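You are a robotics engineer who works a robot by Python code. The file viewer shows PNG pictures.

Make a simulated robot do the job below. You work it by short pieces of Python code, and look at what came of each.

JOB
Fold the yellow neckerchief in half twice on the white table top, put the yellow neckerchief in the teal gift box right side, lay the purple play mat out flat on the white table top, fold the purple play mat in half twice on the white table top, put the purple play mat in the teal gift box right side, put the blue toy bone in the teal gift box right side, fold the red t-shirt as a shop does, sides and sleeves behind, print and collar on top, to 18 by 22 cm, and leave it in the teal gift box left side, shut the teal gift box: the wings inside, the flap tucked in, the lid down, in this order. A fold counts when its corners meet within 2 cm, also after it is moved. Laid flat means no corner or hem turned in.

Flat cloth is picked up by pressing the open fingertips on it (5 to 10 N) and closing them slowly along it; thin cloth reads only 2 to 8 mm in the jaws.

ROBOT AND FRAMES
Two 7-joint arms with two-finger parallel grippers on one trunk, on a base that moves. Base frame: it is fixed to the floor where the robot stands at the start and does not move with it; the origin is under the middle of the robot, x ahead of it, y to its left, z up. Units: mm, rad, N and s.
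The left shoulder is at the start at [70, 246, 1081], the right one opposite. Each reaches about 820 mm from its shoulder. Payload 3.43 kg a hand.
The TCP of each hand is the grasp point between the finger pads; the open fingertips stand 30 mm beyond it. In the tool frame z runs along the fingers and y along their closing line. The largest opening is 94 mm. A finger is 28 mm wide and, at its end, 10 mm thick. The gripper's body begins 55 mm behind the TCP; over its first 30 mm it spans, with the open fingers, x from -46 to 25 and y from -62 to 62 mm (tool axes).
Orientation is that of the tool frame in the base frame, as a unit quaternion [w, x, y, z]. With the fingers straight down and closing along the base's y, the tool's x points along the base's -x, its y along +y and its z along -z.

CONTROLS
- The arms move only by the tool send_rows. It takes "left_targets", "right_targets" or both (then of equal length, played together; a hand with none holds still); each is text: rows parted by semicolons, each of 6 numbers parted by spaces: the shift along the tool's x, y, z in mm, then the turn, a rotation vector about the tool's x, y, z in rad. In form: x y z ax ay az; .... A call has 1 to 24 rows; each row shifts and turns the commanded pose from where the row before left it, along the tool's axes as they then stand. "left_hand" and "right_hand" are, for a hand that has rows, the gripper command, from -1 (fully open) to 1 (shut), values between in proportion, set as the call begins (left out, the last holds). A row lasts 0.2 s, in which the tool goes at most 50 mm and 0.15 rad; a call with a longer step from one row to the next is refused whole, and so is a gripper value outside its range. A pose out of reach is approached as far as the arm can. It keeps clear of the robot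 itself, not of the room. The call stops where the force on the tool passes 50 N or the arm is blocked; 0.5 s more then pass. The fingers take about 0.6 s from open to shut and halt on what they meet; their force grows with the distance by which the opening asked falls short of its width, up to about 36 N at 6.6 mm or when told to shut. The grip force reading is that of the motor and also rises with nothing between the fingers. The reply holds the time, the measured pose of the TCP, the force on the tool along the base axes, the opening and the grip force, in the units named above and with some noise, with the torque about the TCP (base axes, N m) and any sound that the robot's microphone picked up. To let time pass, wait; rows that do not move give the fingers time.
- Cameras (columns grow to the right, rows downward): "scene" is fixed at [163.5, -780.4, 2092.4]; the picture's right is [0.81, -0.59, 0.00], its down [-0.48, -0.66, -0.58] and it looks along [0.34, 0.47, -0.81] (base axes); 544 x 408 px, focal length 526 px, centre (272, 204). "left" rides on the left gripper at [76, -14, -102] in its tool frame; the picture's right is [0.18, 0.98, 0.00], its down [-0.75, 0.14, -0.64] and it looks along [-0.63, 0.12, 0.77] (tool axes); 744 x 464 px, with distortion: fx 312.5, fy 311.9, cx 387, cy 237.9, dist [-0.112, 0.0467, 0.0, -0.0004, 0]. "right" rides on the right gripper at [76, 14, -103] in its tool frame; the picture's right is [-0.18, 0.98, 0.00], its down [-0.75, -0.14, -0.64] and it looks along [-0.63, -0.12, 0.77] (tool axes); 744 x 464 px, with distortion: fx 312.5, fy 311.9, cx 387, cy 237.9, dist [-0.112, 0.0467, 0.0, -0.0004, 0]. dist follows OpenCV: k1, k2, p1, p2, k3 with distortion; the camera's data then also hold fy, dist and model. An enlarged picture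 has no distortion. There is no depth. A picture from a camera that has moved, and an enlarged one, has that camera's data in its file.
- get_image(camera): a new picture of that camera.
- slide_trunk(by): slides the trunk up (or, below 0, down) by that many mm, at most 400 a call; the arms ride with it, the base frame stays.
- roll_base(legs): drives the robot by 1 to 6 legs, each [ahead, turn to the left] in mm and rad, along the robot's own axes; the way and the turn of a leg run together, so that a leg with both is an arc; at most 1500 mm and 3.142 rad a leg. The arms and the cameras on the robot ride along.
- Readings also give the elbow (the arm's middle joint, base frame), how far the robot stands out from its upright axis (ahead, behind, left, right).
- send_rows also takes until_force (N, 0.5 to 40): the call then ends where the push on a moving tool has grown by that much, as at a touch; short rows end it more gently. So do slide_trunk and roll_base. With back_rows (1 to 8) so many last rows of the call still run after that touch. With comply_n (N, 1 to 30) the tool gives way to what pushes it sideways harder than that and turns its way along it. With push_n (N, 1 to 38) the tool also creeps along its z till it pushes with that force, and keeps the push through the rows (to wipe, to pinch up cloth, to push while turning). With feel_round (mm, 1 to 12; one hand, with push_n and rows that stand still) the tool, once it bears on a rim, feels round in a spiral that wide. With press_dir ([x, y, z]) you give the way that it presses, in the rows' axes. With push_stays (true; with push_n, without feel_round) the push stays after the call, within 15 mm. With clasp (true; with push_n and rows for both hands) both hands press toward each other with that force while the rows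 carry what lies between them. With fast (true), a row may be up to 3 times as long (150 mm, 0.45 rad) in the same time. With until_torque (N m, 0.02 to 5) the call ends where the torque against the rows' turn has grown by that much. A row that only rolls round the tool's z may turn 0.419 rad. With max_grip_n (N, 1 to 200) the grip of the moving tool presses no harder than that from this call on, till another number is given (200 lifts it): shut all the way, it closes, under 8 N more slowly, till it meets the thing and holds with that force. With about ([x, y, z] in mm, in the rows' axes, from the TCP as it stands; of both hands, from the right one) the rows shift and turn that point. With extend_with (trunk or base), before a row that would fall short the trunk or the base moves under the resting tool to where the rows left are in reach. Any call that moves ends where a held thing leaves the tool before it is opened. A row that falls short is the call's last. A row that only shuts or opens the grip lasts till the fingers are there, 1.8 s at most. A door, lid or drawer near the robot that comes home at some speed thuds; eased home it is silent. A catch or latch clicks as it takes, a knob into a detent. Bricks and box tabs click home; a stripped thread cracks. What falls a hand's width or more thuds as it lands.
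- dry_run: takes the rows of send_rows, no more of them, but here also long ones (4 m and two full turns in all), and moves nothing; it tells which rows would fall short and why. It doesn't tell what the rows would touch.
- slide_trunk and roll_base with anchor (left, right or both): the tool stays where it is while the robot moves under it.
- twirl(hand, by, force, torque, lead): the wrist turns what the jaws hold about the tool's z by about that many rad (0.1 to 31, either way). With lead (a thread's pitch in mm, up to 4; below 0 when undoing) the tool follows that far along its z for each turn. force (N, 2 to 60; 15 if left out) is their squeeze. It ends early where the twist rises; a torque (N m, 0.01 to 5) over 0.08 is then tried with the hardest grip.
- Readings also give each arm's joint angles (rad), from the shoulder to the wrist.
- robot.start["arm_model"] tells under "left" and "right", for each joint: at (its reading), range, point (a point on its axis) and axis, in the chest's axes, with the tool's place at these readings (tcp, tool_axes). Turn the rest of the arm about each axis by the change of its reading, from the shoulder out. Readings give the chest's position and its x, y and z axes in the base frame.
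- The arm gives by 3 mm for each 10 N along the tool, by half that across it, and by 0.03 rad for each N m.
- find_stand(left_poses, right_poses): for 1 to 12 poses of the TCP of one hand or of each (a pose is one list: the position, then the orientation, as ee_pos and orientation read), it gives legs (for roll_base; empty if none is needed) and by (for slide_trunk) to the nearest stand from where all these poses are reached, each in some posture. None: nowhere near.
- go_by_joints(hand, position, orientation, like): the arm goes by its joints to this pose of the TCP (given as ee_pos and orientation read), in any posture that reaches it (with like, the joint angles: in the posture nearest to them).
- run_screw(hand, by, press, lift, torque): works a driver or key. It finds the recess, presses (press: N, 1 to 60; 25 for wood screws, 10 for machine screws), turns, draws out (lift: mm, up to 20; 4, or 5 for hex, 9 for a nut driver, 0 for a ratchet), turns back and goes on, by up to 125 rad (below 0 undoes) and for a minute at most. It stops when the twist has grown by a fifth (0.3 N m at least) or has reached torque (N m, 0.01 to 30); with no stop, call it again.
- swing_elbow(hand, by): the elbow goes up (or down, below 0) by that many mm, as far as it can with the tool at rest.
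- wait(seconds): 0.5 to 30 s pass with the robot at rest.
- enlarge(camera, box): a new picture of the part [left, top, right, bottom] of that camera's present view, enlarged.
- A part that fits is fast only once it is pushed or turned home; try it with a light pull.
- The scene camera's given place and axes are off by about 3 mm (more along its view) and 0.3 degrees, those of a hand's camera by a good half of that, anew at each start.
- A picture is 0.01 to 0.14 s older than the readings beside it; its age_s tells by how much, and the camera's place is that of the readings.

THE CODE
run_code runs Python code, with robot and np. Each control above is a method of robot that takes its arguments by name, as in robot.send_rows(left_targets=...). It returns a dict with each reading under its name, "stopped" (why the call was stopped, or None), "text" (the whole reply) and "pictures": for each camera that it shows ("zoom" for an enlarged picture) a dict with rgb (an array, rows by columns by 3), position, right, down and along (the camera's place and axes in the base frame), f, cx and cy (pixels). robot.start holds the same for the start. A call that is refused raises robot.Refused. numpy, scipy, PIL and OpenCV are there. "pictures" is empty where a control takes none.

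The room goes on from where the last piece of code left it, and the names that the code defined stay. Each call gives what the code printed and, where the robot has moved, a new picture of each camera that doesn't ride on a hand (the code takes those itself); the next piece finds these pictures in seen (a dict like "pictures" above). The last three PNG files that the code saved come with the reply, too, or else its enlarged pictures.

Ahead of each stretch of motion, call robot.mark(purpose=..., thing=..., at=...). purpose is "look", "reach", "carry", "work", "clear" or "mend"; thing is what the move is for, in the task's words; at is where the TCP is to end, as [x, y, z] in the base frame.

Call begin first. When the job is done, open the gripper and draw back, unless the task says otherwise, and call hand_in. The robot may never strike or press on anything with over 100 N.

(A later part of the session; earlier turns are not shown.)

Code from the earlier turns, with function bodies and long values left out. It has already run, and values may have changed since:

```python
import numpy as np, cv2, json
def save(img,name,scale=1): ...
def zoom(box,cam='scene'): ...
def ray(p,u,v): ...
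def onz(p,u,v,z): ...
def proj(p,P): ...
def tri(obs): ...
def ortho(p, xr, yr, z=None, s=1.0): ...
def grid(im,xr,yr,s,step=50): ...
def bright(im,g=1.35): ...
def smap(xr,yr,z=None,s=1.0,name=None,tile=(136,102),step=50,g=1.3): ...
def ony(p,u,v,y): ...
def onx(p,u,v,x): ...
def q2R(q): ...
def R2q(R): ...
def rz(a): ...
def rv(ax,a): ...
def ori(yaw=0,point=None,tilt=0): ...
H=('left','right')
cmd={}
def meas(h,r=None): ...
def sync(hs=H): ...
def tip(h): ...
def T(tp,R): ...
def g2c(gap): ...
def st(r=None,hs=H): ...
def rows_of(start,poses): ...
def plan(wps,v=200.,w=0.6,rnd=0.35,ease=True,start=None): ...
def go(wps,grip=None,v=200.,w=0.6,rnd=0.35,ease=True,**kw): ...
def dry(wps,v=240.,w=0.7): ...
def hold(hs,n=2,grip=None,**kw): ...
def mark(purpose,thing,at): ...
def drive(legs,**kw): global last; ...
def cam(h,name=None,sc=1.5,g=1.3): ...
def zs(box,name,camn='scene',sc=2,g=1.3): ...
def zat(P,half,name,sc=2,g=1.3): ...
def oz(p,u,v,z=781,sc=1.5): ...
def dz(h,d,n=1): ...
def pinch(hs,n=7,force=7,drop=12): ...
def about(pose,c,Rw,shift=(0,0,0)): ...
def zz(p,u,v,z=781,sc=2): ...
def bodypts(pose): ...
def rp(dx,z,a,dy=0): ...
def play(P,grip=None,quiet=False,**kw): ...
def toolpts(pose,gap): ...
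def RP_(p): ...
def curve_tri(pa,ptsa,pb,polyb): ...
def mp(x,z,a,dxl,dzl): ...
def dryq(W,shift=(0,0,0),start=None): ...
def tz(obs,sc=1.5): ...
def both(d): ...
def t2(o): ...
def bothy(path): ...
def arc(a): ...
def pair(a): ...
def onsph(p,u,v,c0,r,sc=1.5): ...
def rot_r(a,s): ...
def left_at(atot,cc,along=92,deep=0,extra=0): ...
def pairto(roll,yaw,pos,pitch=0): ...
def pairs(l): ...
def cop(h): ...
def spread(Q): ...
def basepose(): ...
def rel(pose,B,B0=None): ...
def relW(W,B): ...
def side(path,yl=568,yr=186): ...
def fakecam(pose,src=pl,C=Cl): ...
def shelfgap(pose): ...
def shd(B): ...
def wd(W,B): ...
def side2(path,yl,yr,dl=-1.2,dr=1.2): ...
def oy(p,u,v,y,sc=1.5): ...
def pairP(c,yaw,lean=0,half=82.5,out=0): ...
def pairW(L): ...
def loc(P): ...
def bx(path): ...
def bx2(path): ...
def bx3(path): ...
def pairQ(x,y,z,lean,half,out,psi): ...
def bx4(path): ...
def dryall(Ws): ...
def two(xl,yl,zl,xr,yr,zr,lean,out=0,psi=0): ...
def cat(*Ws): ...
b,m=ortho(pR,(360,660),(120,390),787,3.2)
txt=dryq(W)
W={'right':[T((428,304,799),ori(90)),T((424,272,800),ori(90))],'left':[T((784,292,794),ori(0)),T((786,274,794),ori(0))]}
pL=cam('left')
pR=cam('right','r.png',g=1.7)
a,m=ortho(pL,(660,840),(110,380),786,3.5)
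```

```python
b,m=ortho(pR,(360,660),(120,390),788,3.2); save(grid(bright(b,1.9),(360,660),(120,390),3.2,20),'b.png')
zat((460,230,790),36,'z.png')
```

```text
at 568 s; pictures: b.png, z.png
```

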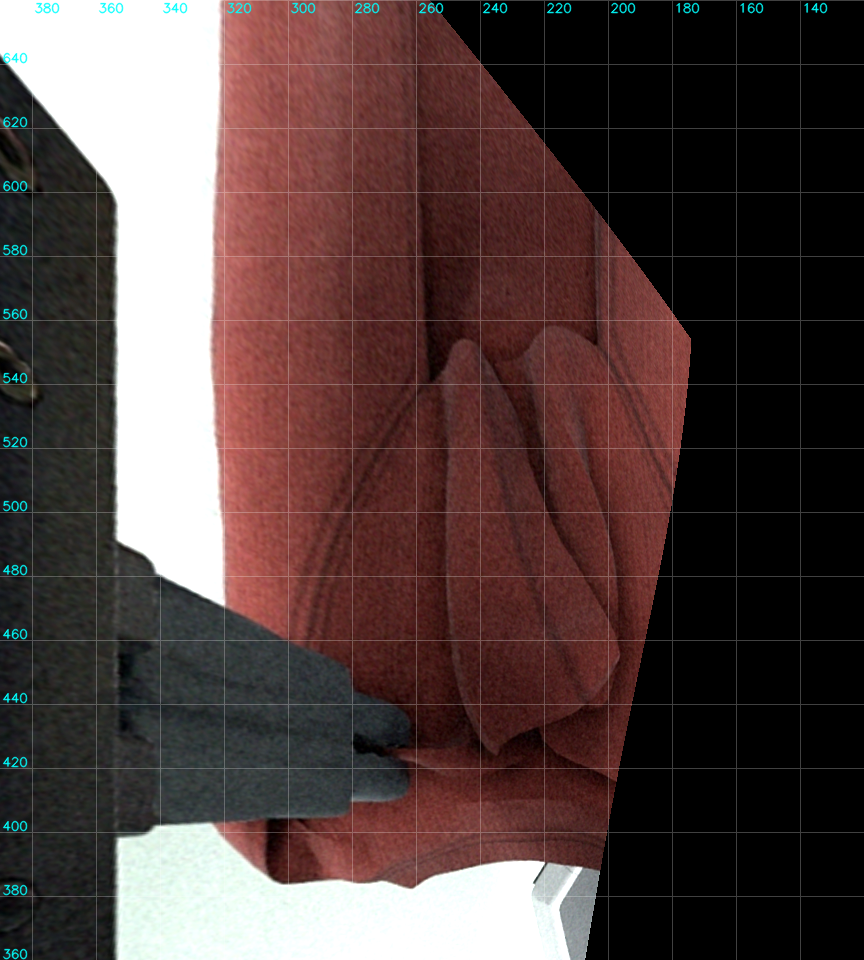

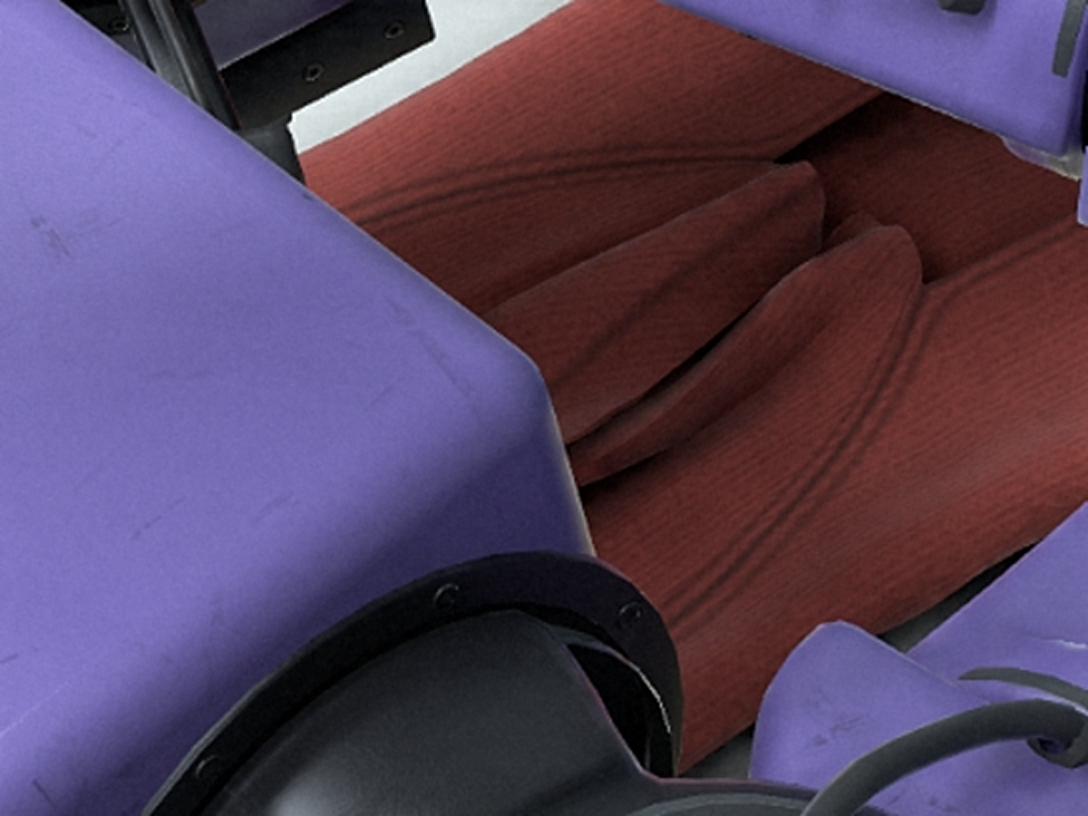

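```python
pz=zat((460,230,790),36,'z.png')
print(t2([(pR,213,255,1.5),(pz,808,163,2)]))
print(t2([(pR,130,140,1.5),(pz,922,288,2)]))
print(t2([(pR,180,204,1.5),(pz,895,226,2)]))
print(t2([(pR,262,280,1.5),(pz,778,163,2)]))
```

```text
(array([530. , 236.7, 813.2]), [0.9, 0.9])
(array([536.2, 203.4, 803.6]), [0.8, 0.8])
(array([540.4, 222.8, 800.1]), [0.0, 0.0])
(array([529. , 251.1, 801.8]), [0.5, 0.5])
at 568 s; pictures: z.png
```

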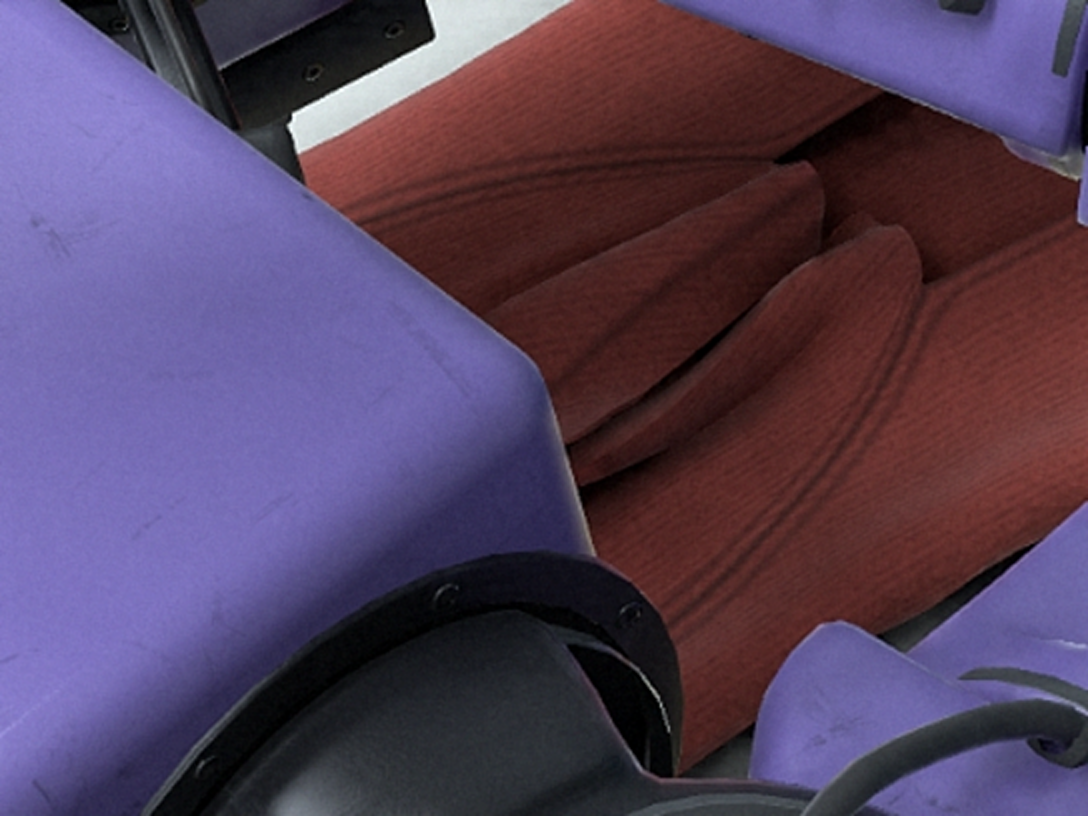

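```python
mark('reach','red t-shirt',(763,308,860))
W1={'right':[T((426,268,794),ori(90))],'left':[T((786,273,791),ori(0))]}
W2={'right':[T((416,268,797),ori(90))],'left':[T((786,258,794),ori(0))]}
W3={'right':[T((418,264,835),ori(90)),T((590,190,865),ori(90)),T((760,156,835),ori(90))],
    'left':[T((784,256,825),ori(0)),T((772,290,838),ori(-45)),T((760,308,835),ori(-90))]}
txt=dryall([W1,W2,W3]); print(txt[:400]); print([round(shelfgap(q)) for q in W3['left']], wd(W3,basepose()))
if 'every row' in txt and min(shelfgap(q) for q in W3['left'])>15:
    go(W1,v=40)
    play({h:[(cmd[h][0]+(W2[h][0][0]-cmd[h][0])*f,cmd[h][1]) for f in (0.0,0.35,0.7,1.0)] for h in H},grip={'left':22,'right':22})
    go({h:W3[h][:1] for h in H},v=130)
    go({h:W3[h][1:] for h in H},grip={'left':50,'right':50},v=200,w=0.7)
    pL=cam('left','l.png'); pR=cam('right','r.png')
    smap((360,840),(60,400),z=786,s=2.0,name='m.png')
```

```text
every row is in reach
[79, 45, 36] {'right': [413, 411, 510], 'left': [556, 540, 527]}
t 568.8 stopped None base [224.2, 85.9, 0.23]
  right tip [425.6 268.5 794.5] z [0.0, -0.0, -1.0] F [0.8, 1.1, 0.4] gap 2.9 gf 35.3 dcmd [ 0.5 -0.5 -0.5] elb [590.0, -21.0, 980.0]
  left tip [785.3 272.8 791.6] z [-0.0, -0.0, -1.0] F [-1.3, 0.1, 1.0] gap 2.4 gf 36.2 dcmd [ 0.6  0.1 -0.6] elb [508.0, 362.0, 1178.0]
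t 570.3 stopped None base [224.2, 85.9, 0.23]
  left tip [785.1 258.5 794.7] z [-0.0, -0.0, -1.0] F [-0.3, 0.6, 0.2] gap 22.3 gf 0.0 dcmd [ 0.8 -0.6 -0.7] elb [509.0, 357.0, 1178.0]
  right tip [415.4 268.1 797.5] z [0.0, -0.0, -1.0] F [0.6, 0.3, 0.1] gap 21.8 gf 0.0 dcmd [ 0.7 -0.1 -0.5] elb [589.0, -17.0, 984.0]
t 571.3 stopped None base [224.2, 85.9, 0.23]
  left tip [783.4 255.7 825. ] z [-0.0, -0.0, -1.0] F [-0.2, 0.7, 0.3] gap 22.3 gf 0.0 dcmd [0.5 0.2 0. ] elb [501.0, 358.0, 1195.9]
  right tip [416.7 264.  834.9] z [0.0, -0.0, -1.0] F [0.5, 0.1, 0.3] gap 21.8 gf 0.1 dcmd [1.4 0.  0.1] elb [598.0, -15.0, 1010.0]
t 574.5 stopped None base [224.2, 85.9, 0.23]
  left tip [759.3 308.1 835.1] z [0.0, -0.0, -1.0] F [0.1, -0.1, 0.7] gap 50.4 gf 0.1 dcmd [ 0.7 -0.2 -0.1] elb [483.0, 447.0, 1186.0]
  right tip [759.6 156.2 835.5] z [0.0, 0.0, -1.0] F [-0.1, 0.7, 0.5] gap 49.9 gf 0.1 dcmd [ 0.5 -0.2 -0.5] elb [622.0, -142.9, 988.0]
at 574 s; pictures: scene, l.png, r.png, m.png
```

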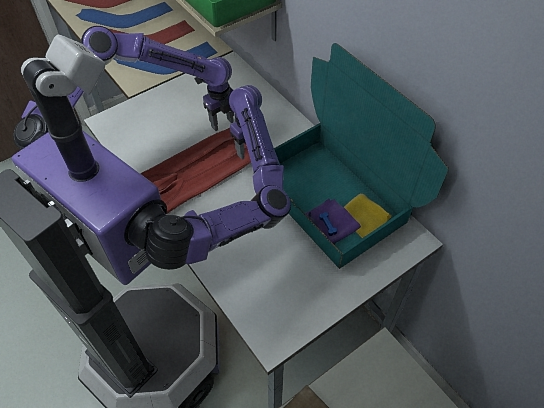

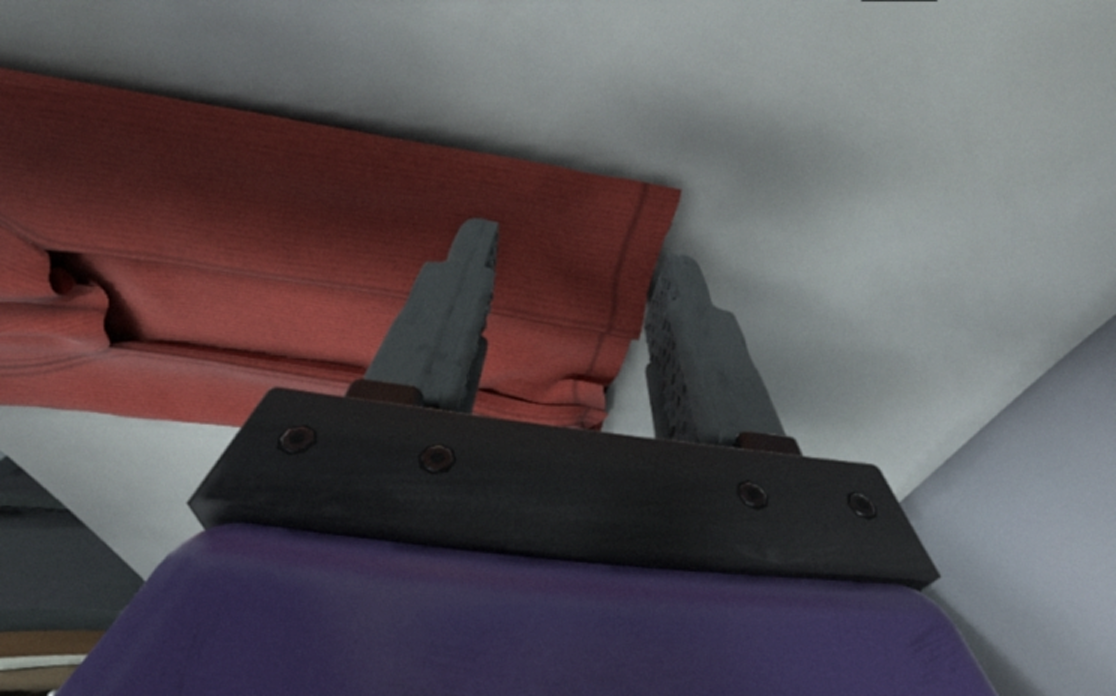

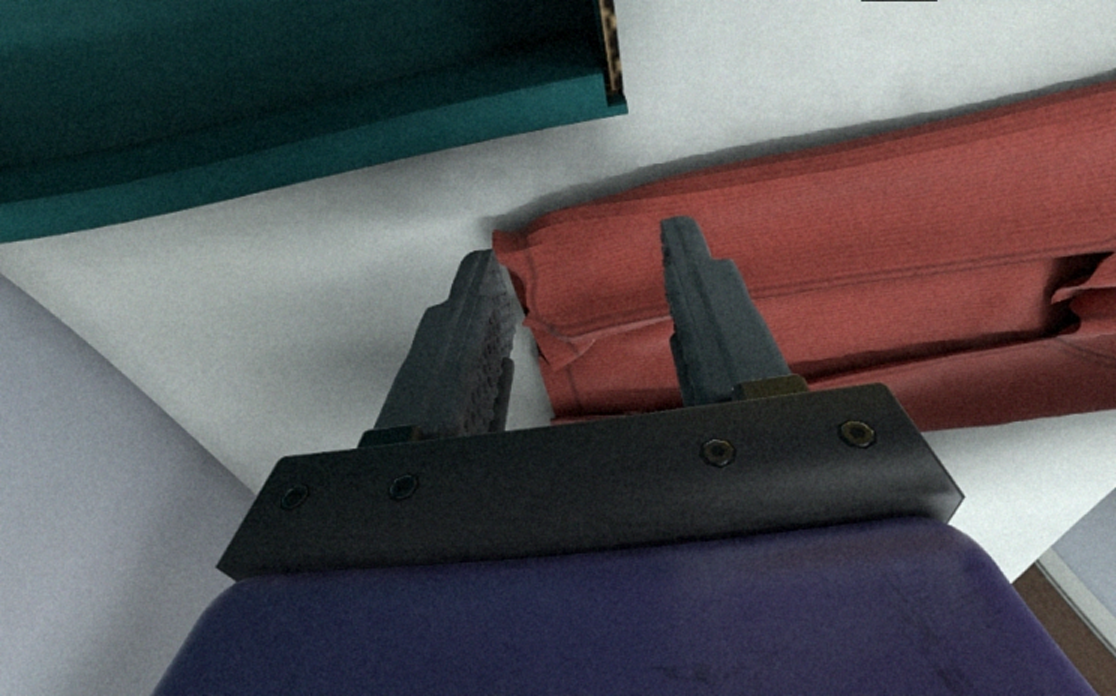

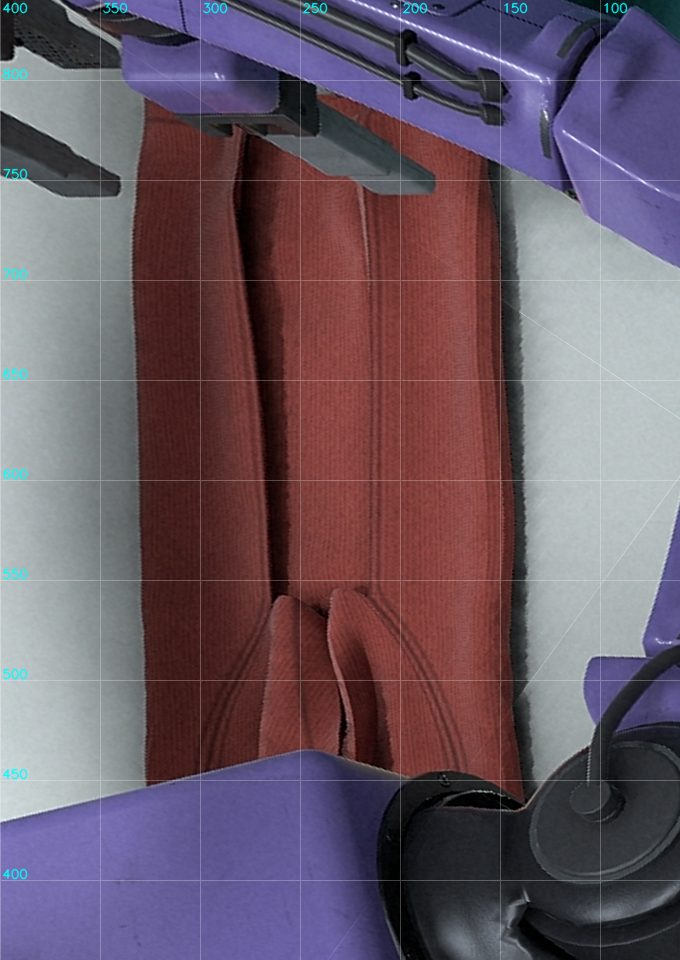

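```python
a,m=ortho(pL,(480,840),(110,380),787,2.5); b,m=ortho(pR,(480,840),(110,380),787,2.5)
save(np.hstack([grid(bright(a,1.4),(480,840),(110,380),2.5,20),grid(bright(b,1.4),(480,840),(110,380),2.5,20)]),'a.png')
print(t2([(pL,681,190,1.5),(pR,556,420,1.5)]))
print(oz(pL,681,190,787),oz(pR,494,231,790))
```

```text
(array([806.8, 314.4, 747.9]), [0.3, 0.3])
[795.5 326.9 787. ] [795.7 154.  790. ]
at 574 s; pictures: a.png
```

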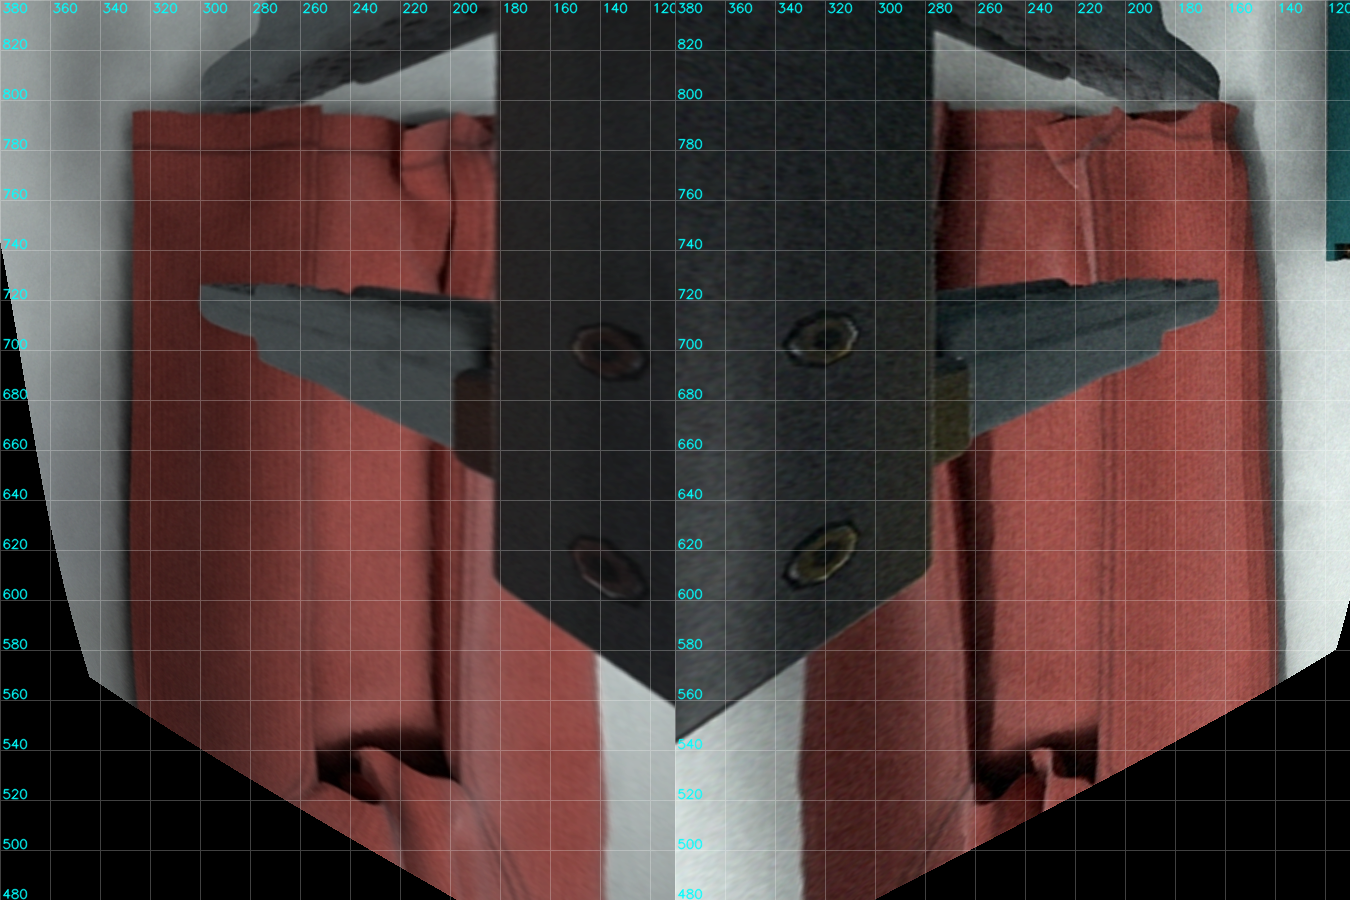

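```python
mark('reach','red t-shirt',(760,308,865))
drive([[-72,0]],anchor='both')
print(basepose())
smap((340,620),(80,380),z=786,s=3.2,name='m.png',tile=(91,68),step=20,g=1.6)
```

```text
t 576.7 stopped None base [149.1, 64.6, 0.225]
  left tip [758.9 308.1 835.2] z [0.0, -0.0, -1.0] F [-0.7, 0.4, 0.7] gap 50.4 gf 0.0 dcmd [0. 0. 0.] elb [442.0, 387.0, 1135.0]
  right tip [759.3 156.5 835.3] z [0.0, 0.0, -1.0] F [0.2, 0.5, 0.3] gap 49.9 gf 0.1 dcmd [0. 0. 0.] elb [551.0, -103.0, 1006.0]
[152.   65.4  13.1]
at 577 s; pictures: scene, m.png
```

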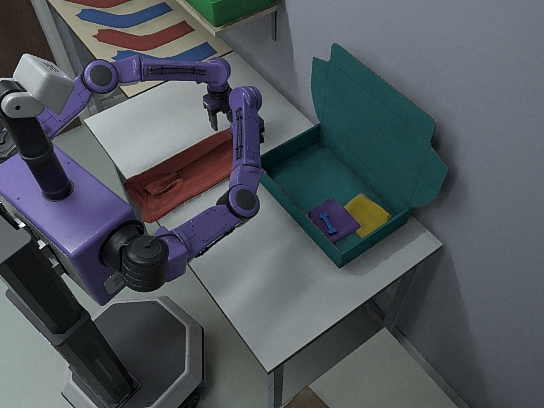

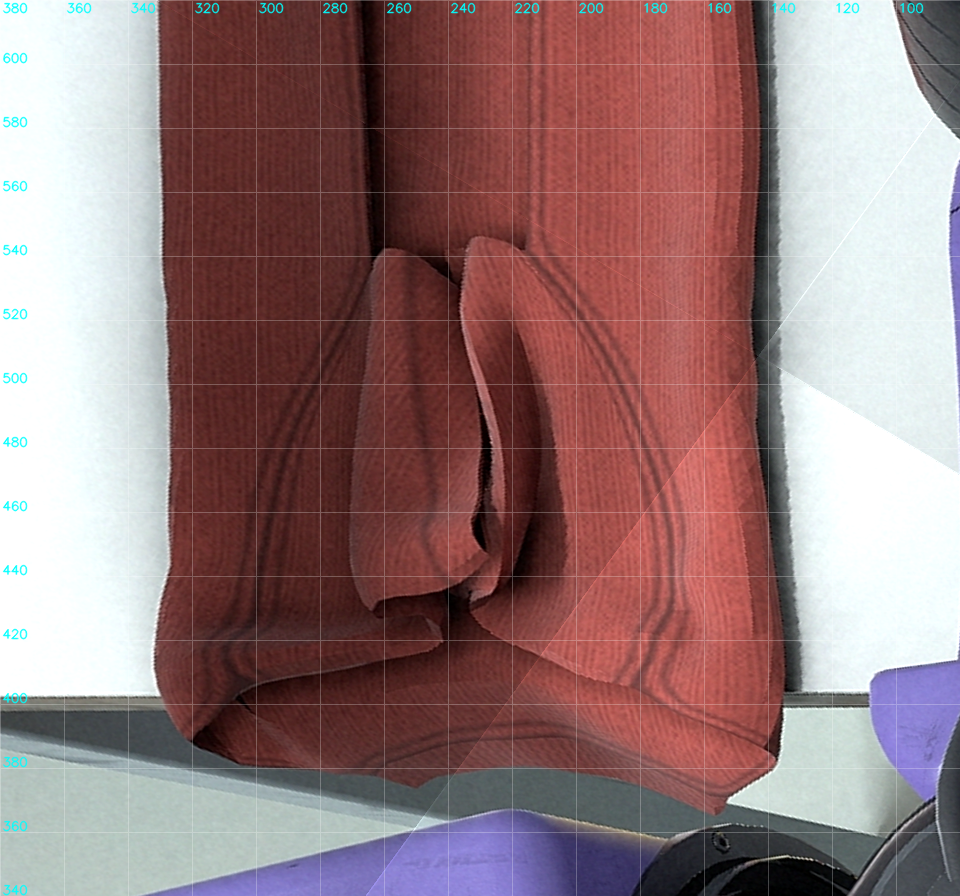

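```python
mark('reach','red t-shirt',(763,316,815))
W={'left':[T((763,316,794),ori(-90))],'right':[T((763,161,794),ori(90))]}
txt=dryq({h:W[h]+[(W[h][0][0]-np.array([0,0,14]),W[h][0][1])] for h in H}); print(txt, wd(W,basepose()))
if 'every row' in txt:
    go(W,v=80)
    pinch(H,n=8,force=9,drop=14)
    pL=cam('left','l.png'); pR=cam('right','r.png')
```

```text
every row is in reach {'left': [602], 'right': [586]}
t 578.0 stopped None base [149.2, 64.6, 0.225]
  left tip [763.1 315.7 794.1] z [0.0, -0.0, -1.0] F [-0.5, 0.1, 1.1] gap 50.4 gf 0.1 dcmd [-0.1  0.2 -0.1] elb [447.0, 382.0, 1108.0]
  right tip [762.8 161.  794.2] z [0.0, -0.0, -1.0] F [0.3, 0.4, 1.0] gap 49.9 gf 0.1 dcmd [ 0.3  0.  -0.2] elb [546.0, -96.0, 995.0]
touch [array([762.9, 315.5, 785.1]), array([762.7, 161.3, 785.6])] True
t 583.6 stopped None base [149.2, 64.6, 0.225]
  left tip [762.7 315.1 784. ] z [0.0, -0.0, -1.0] F [-0.4, -0.4, 9.0] gap 5.0 gf 34.1 dcmd [0. 0. 0.] elb [448.0, 378.0, 1100.0]
  right tip [761.9 162.  784.5] z [0.01, 0.01, -1.0] F [0.6, 0.7, 9.0] gap 6.0 gf 34.4 dcmd [0. 0. 0.] elb [544.0, -95.0, 989.0]
at 584 s; pictures: scene, l.png, r.png
```

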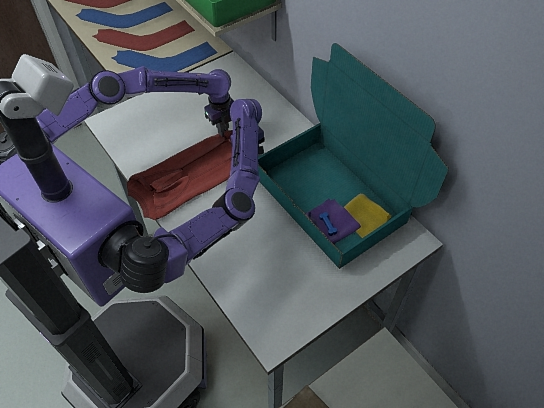

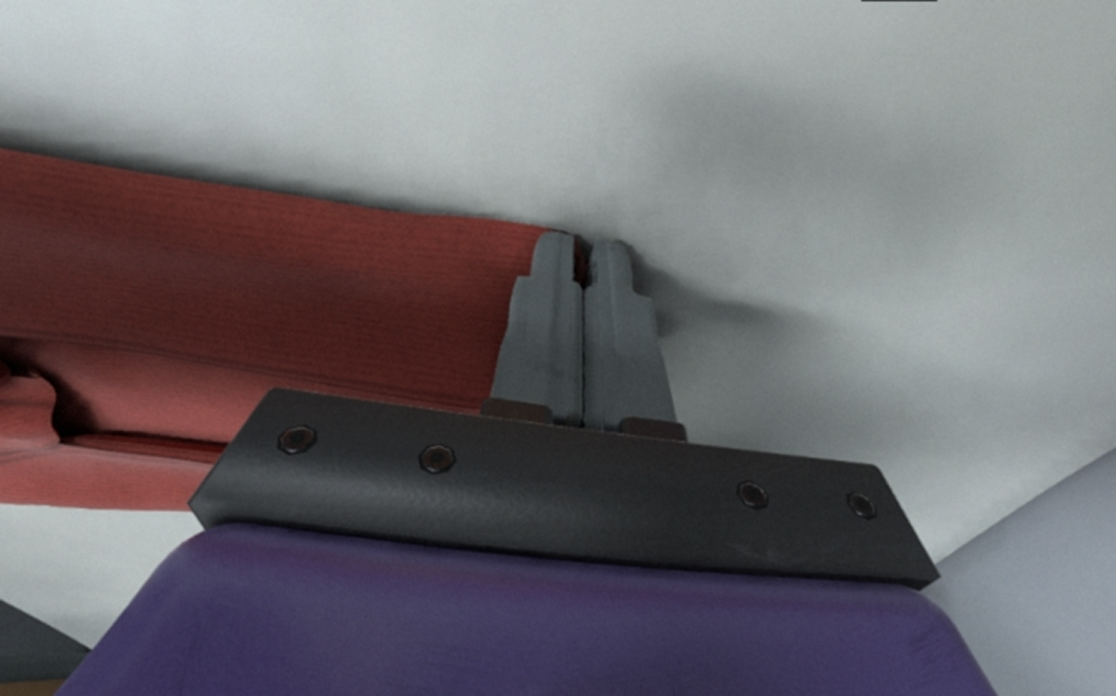

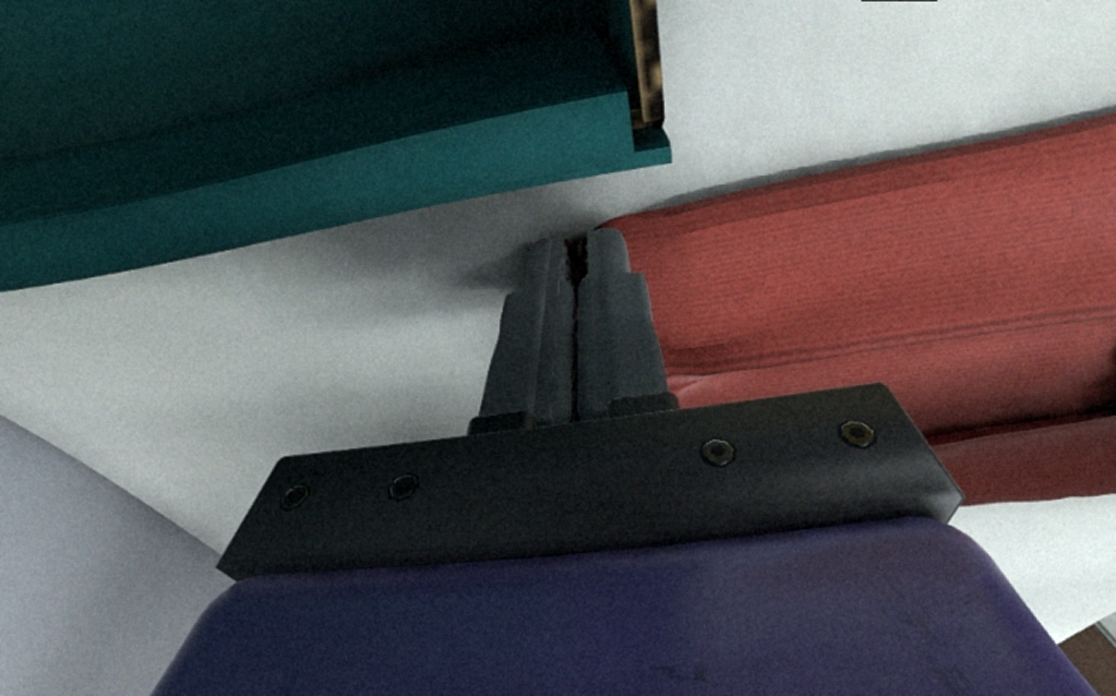

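```python
mark('work','red t-shirt',(745,316,885))
W=bx4([(762,238.5,800,0,77,0,0),(748,238,855,0,78,0,0)])
print([round(shelfgap(q)) for q in W['left']]); txt=dryq(W); print(txt)
if 'every row' in txt and min(shelfgap(q) for q in W['left'])>15:
    go(W,v=[50,110])
    pL=cam('left','l.png'); pR=cam('right','r.png')
    smap((340,620),(80,380),z=786,s=3.2,name='m.png',tile=(91,68),step=20,g=1.6)
```

```text
[52, 28]
every row is in reach
t 585.9 stopped None base [149.2, 64.6, 0.225]
  left tip [748.6 316.9 849.4] z [-0.0, 0.0, -1.0] F [0.1, 0.8, -0.4] gap 5.0 gf 33.8 dcmd [-0.7 -0.8  5.6] elb [434.9, 398.0, 1154.0]
  right tip [749.6 159.2 850.2] z [-0.01, -0.01, -1.0] F [0.6, 0.4, 0.1] gap 6.0 gf 34.1 dcmd [-1.8  0.5  4.8] elb [554.0, -106.0, 1015.0]
!! ['left', 'right'] None ['chest position: [151.9, 65.4, 1081.3]', 'chest axes: [[0.9738, 0.2275, -0.0003], [-0.2275, 0.9738, -0.0001], [0.0003, 0.0001, 1.0]]']
at 586 s; pictures: scene, l.png, r.png, m.png
```

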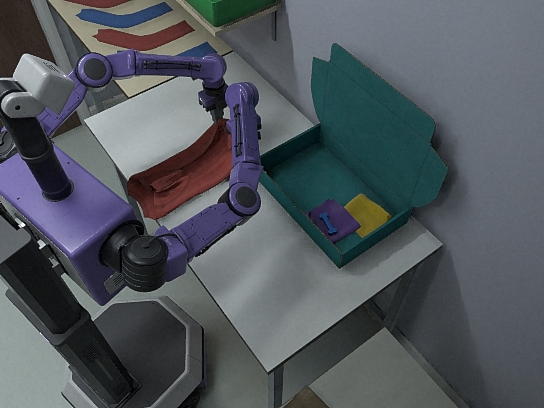

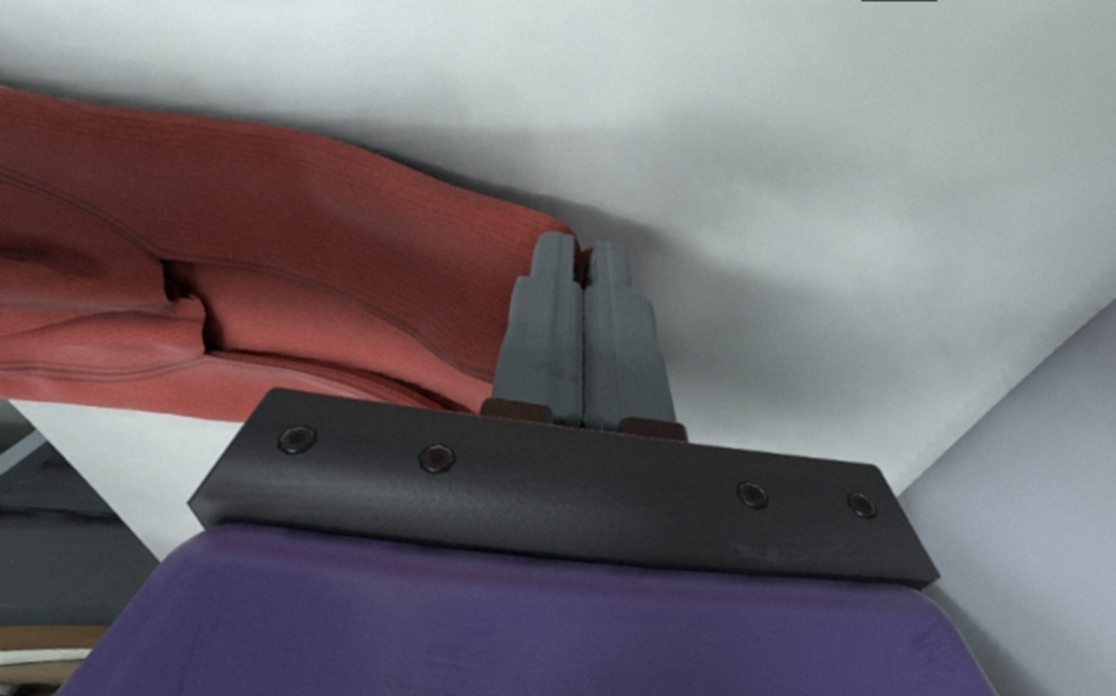

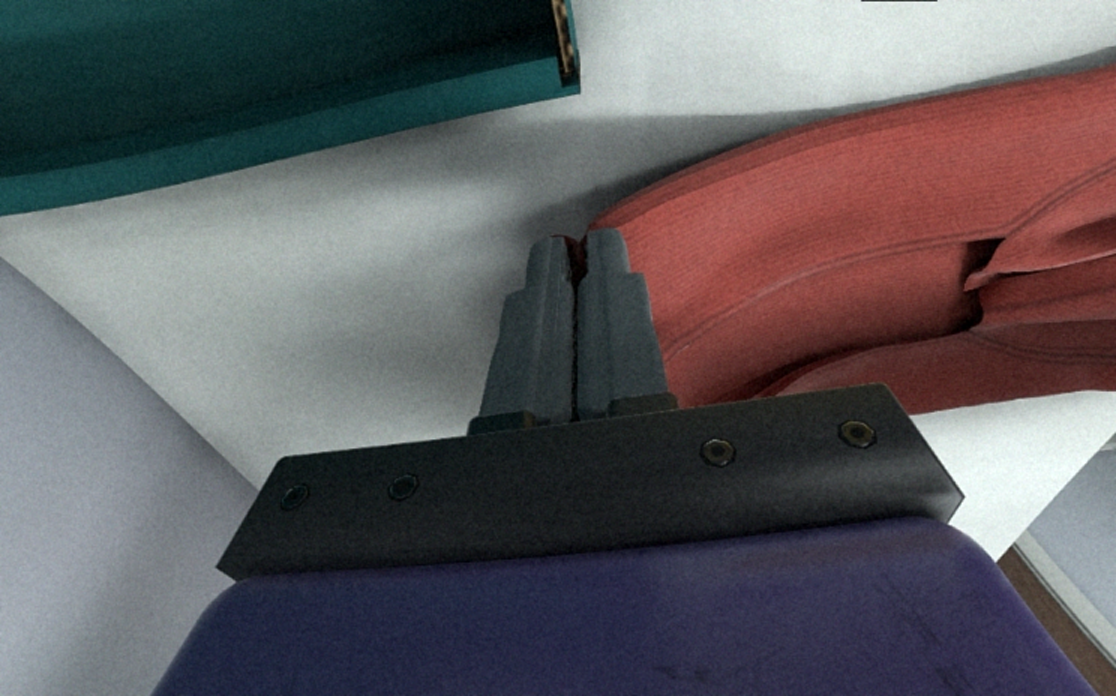

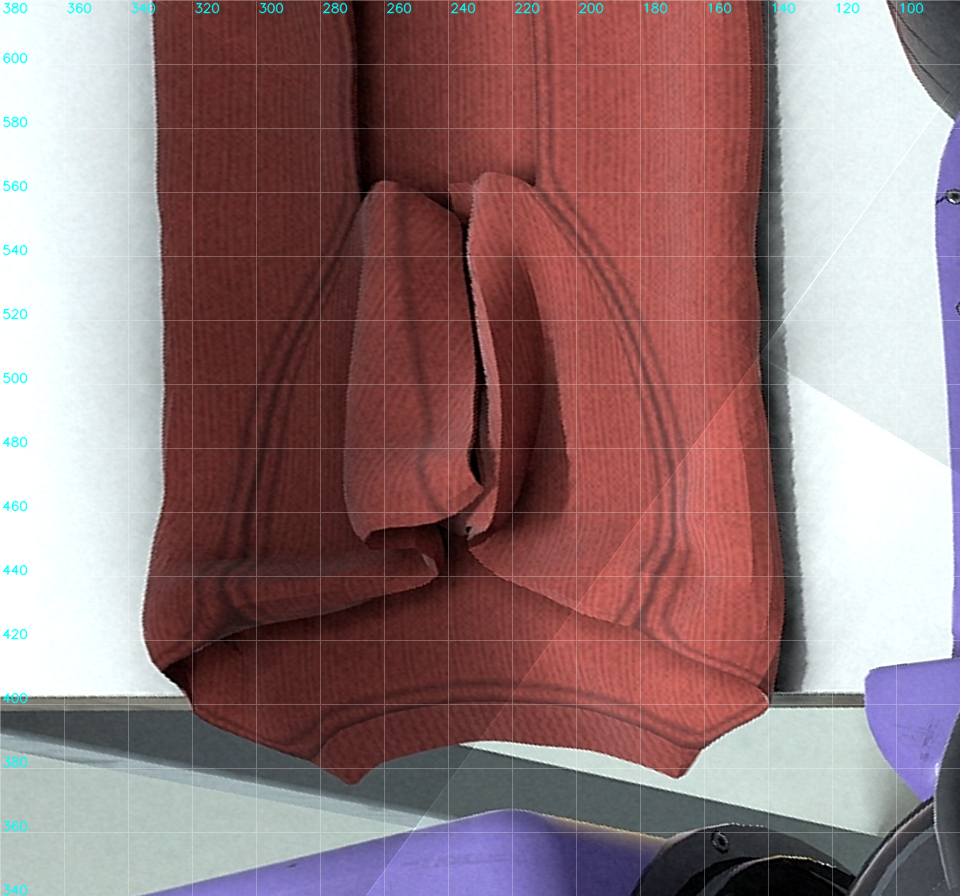

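```python
mark('work','red t-shirt',(600,312,965))
W=bx4([(708,237,897,4,78,0,0),(655,235.5,926,10,78,0,0),(604,234.5,934,16,78,0,0)])
print([round(shelfgap(q)) for q in W['left']],wd(W,basepose())); txt=dryq(W); print(txt)
if 'every row' in txt and min(shelfgap(q) for q in W['left'])>15:
    go(W,v=130)
    drive([[-156,0]],anchor='both'); print(basepose())
    pL=cam('left','l.png'); pR=cam('right','r.png')
    zat((560,235,830),50,'z.png',g=1.5)
```

```text
[67, 123, 177] {'left': [529, 456, 384], 'right': [524, 468, 417]}
every row is in reach
t 588.5 stopped None base [149.2, 64.6, 0.225]
  left tip [604.  312.8 934.4] z [0.27, -0.0, -0.96] F [-0.3, -0.3, 0.7] gap 5.0 gf 34.4 dcmd [-0.1 -0.4 -0.5] elb [292.0, 493.0, 1278.0]
  right tip [604.4 157.  934. ] z [0.27, -0.0, -0.96] F [0.1, 1.3, 0.1] gap 6.0 gf 33.8 dcmd [-0.6 -0.5 -0.1] elb [566.0, -167.0, 1062.0]
t 592.5 stopped None base [-0.0, 28.7, 0.232]
  left tip [603.7 312.4 934.2] z [0.28, -0.0, -0.96] F [0.1, 0.0, 0.9] gap 5.0 gf 34.0 dcmd [0. 0. 0.] elb [232.0, 417.0, 1220.0]
  right tip [603.7 156.3 934.1] z [0.27, 0.0, -0.96] F [0.0, 1.2, 0.9] gap 6.0 gf 33.8 dcmd [0. 0. 0.] elb [405.0, -133.0, 1045.0]
[-0.4 29.9 13.1]
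at 592 s; pictures: scene, l.png, r.png, z.png
```

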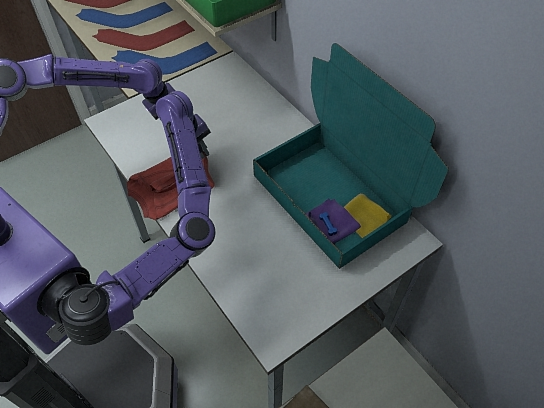

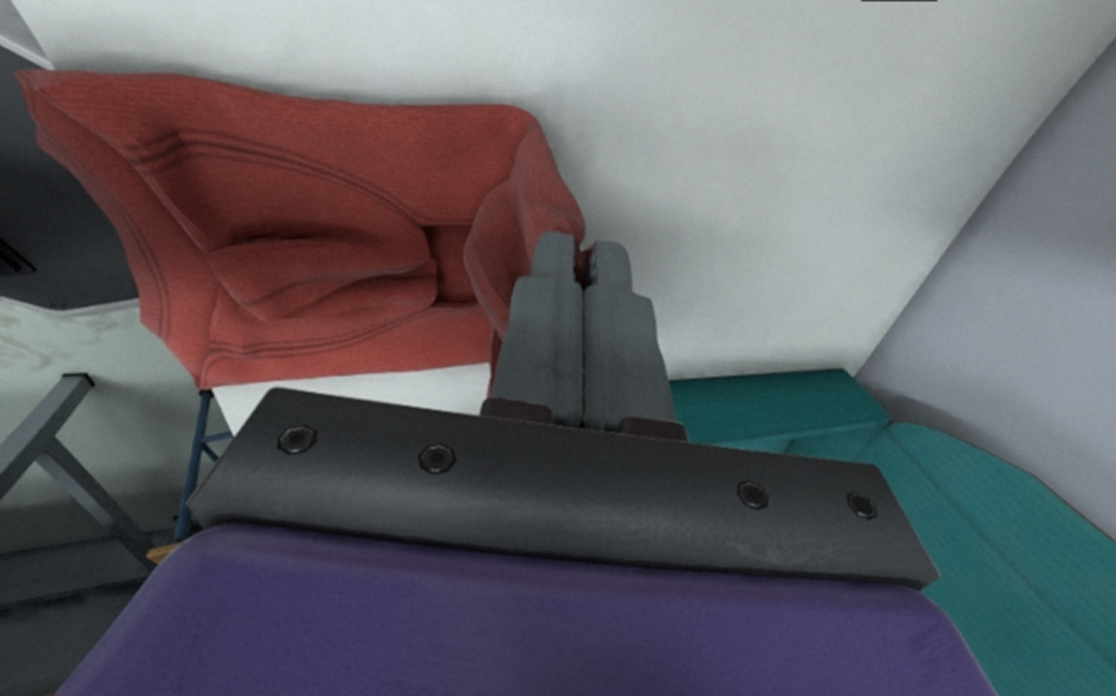

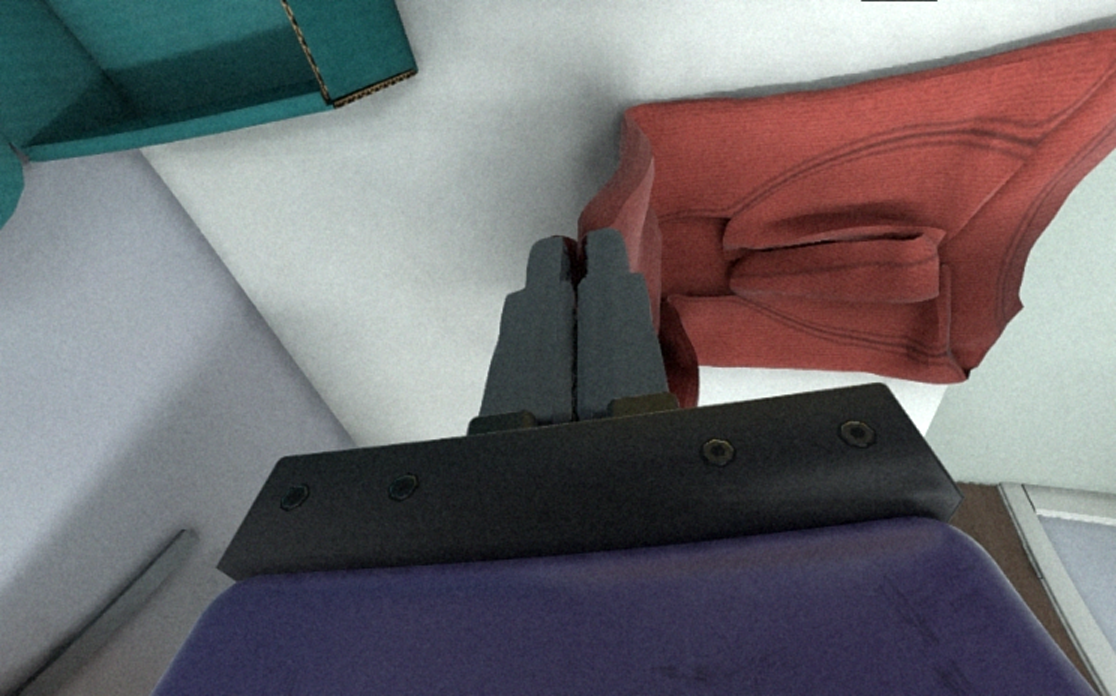

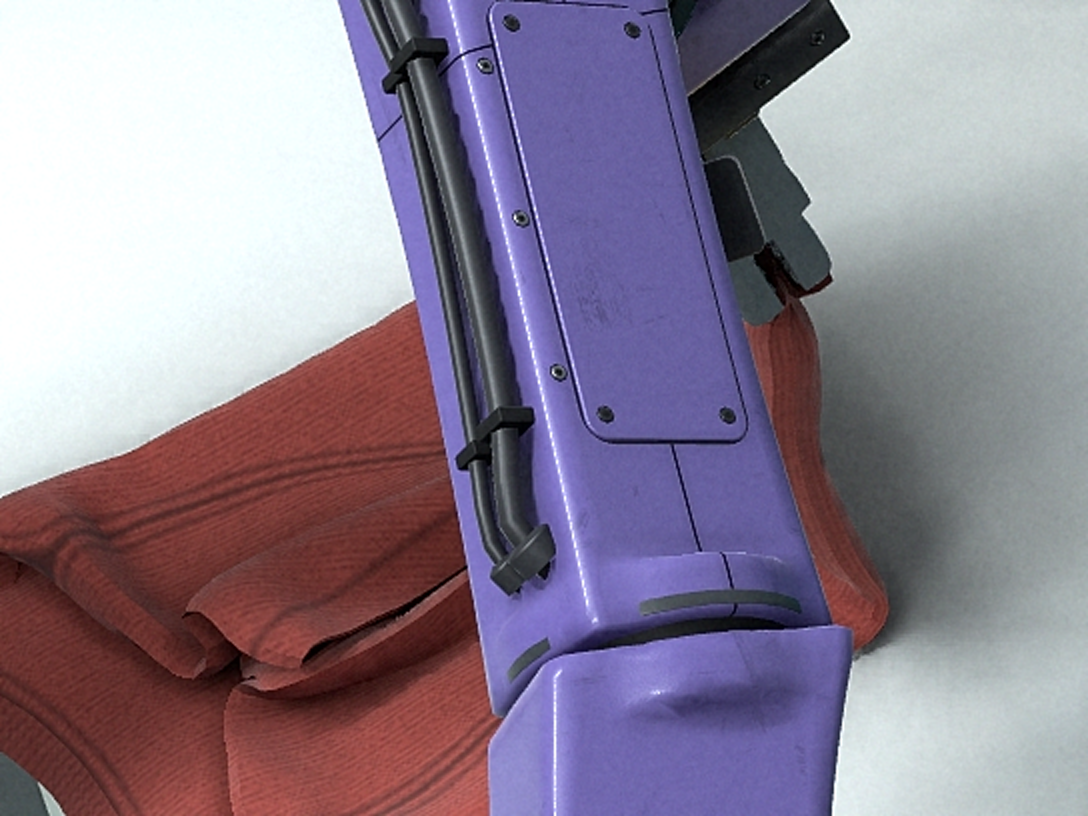

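```python
a,m=ortho(pL,(340,660),(100,380),788,2.5); b,m=ortho(pR,(340,660),(100,380),788,2.5)
save(np.hstack([grid(bright(a,1.4),(340,660),(100,380),2.5,20),grid(bright(b,1.4),(340,660),(100,380),2.5,20)]),'a.png')
smap((340,620),(80,380),z=786,s=3.2,name='m.png',tile=(91,68),step=20,g=1.5)
print('left shoulder',t2([(pL,17,74,1.5),(pR,968,380,1.5)]))
print('left neck',t2([(pL,38,140,1.5),(pR,1022,307,1.5)]))
print('armpit L',t2([(pL,425,226,1.5),(pR,733,293,1.5)]),'R',t2([(pL,436,303,1.5),(pR,727,218,1.5)]))
```

```text
left shoulder (array([405.5, 320.5, 796.2]), [0.8, 0.8])
left neck (array([378.1, 284.5, 763.4]), [0.0, 0.0])
armpit L (array([558.4, 258.4, 789. ]), [0.8, 0.8]) R (array([563.3, 204.2, 791.1]), [0.1, 0.1])
at 592 s; pictures: a.png, m.png
```

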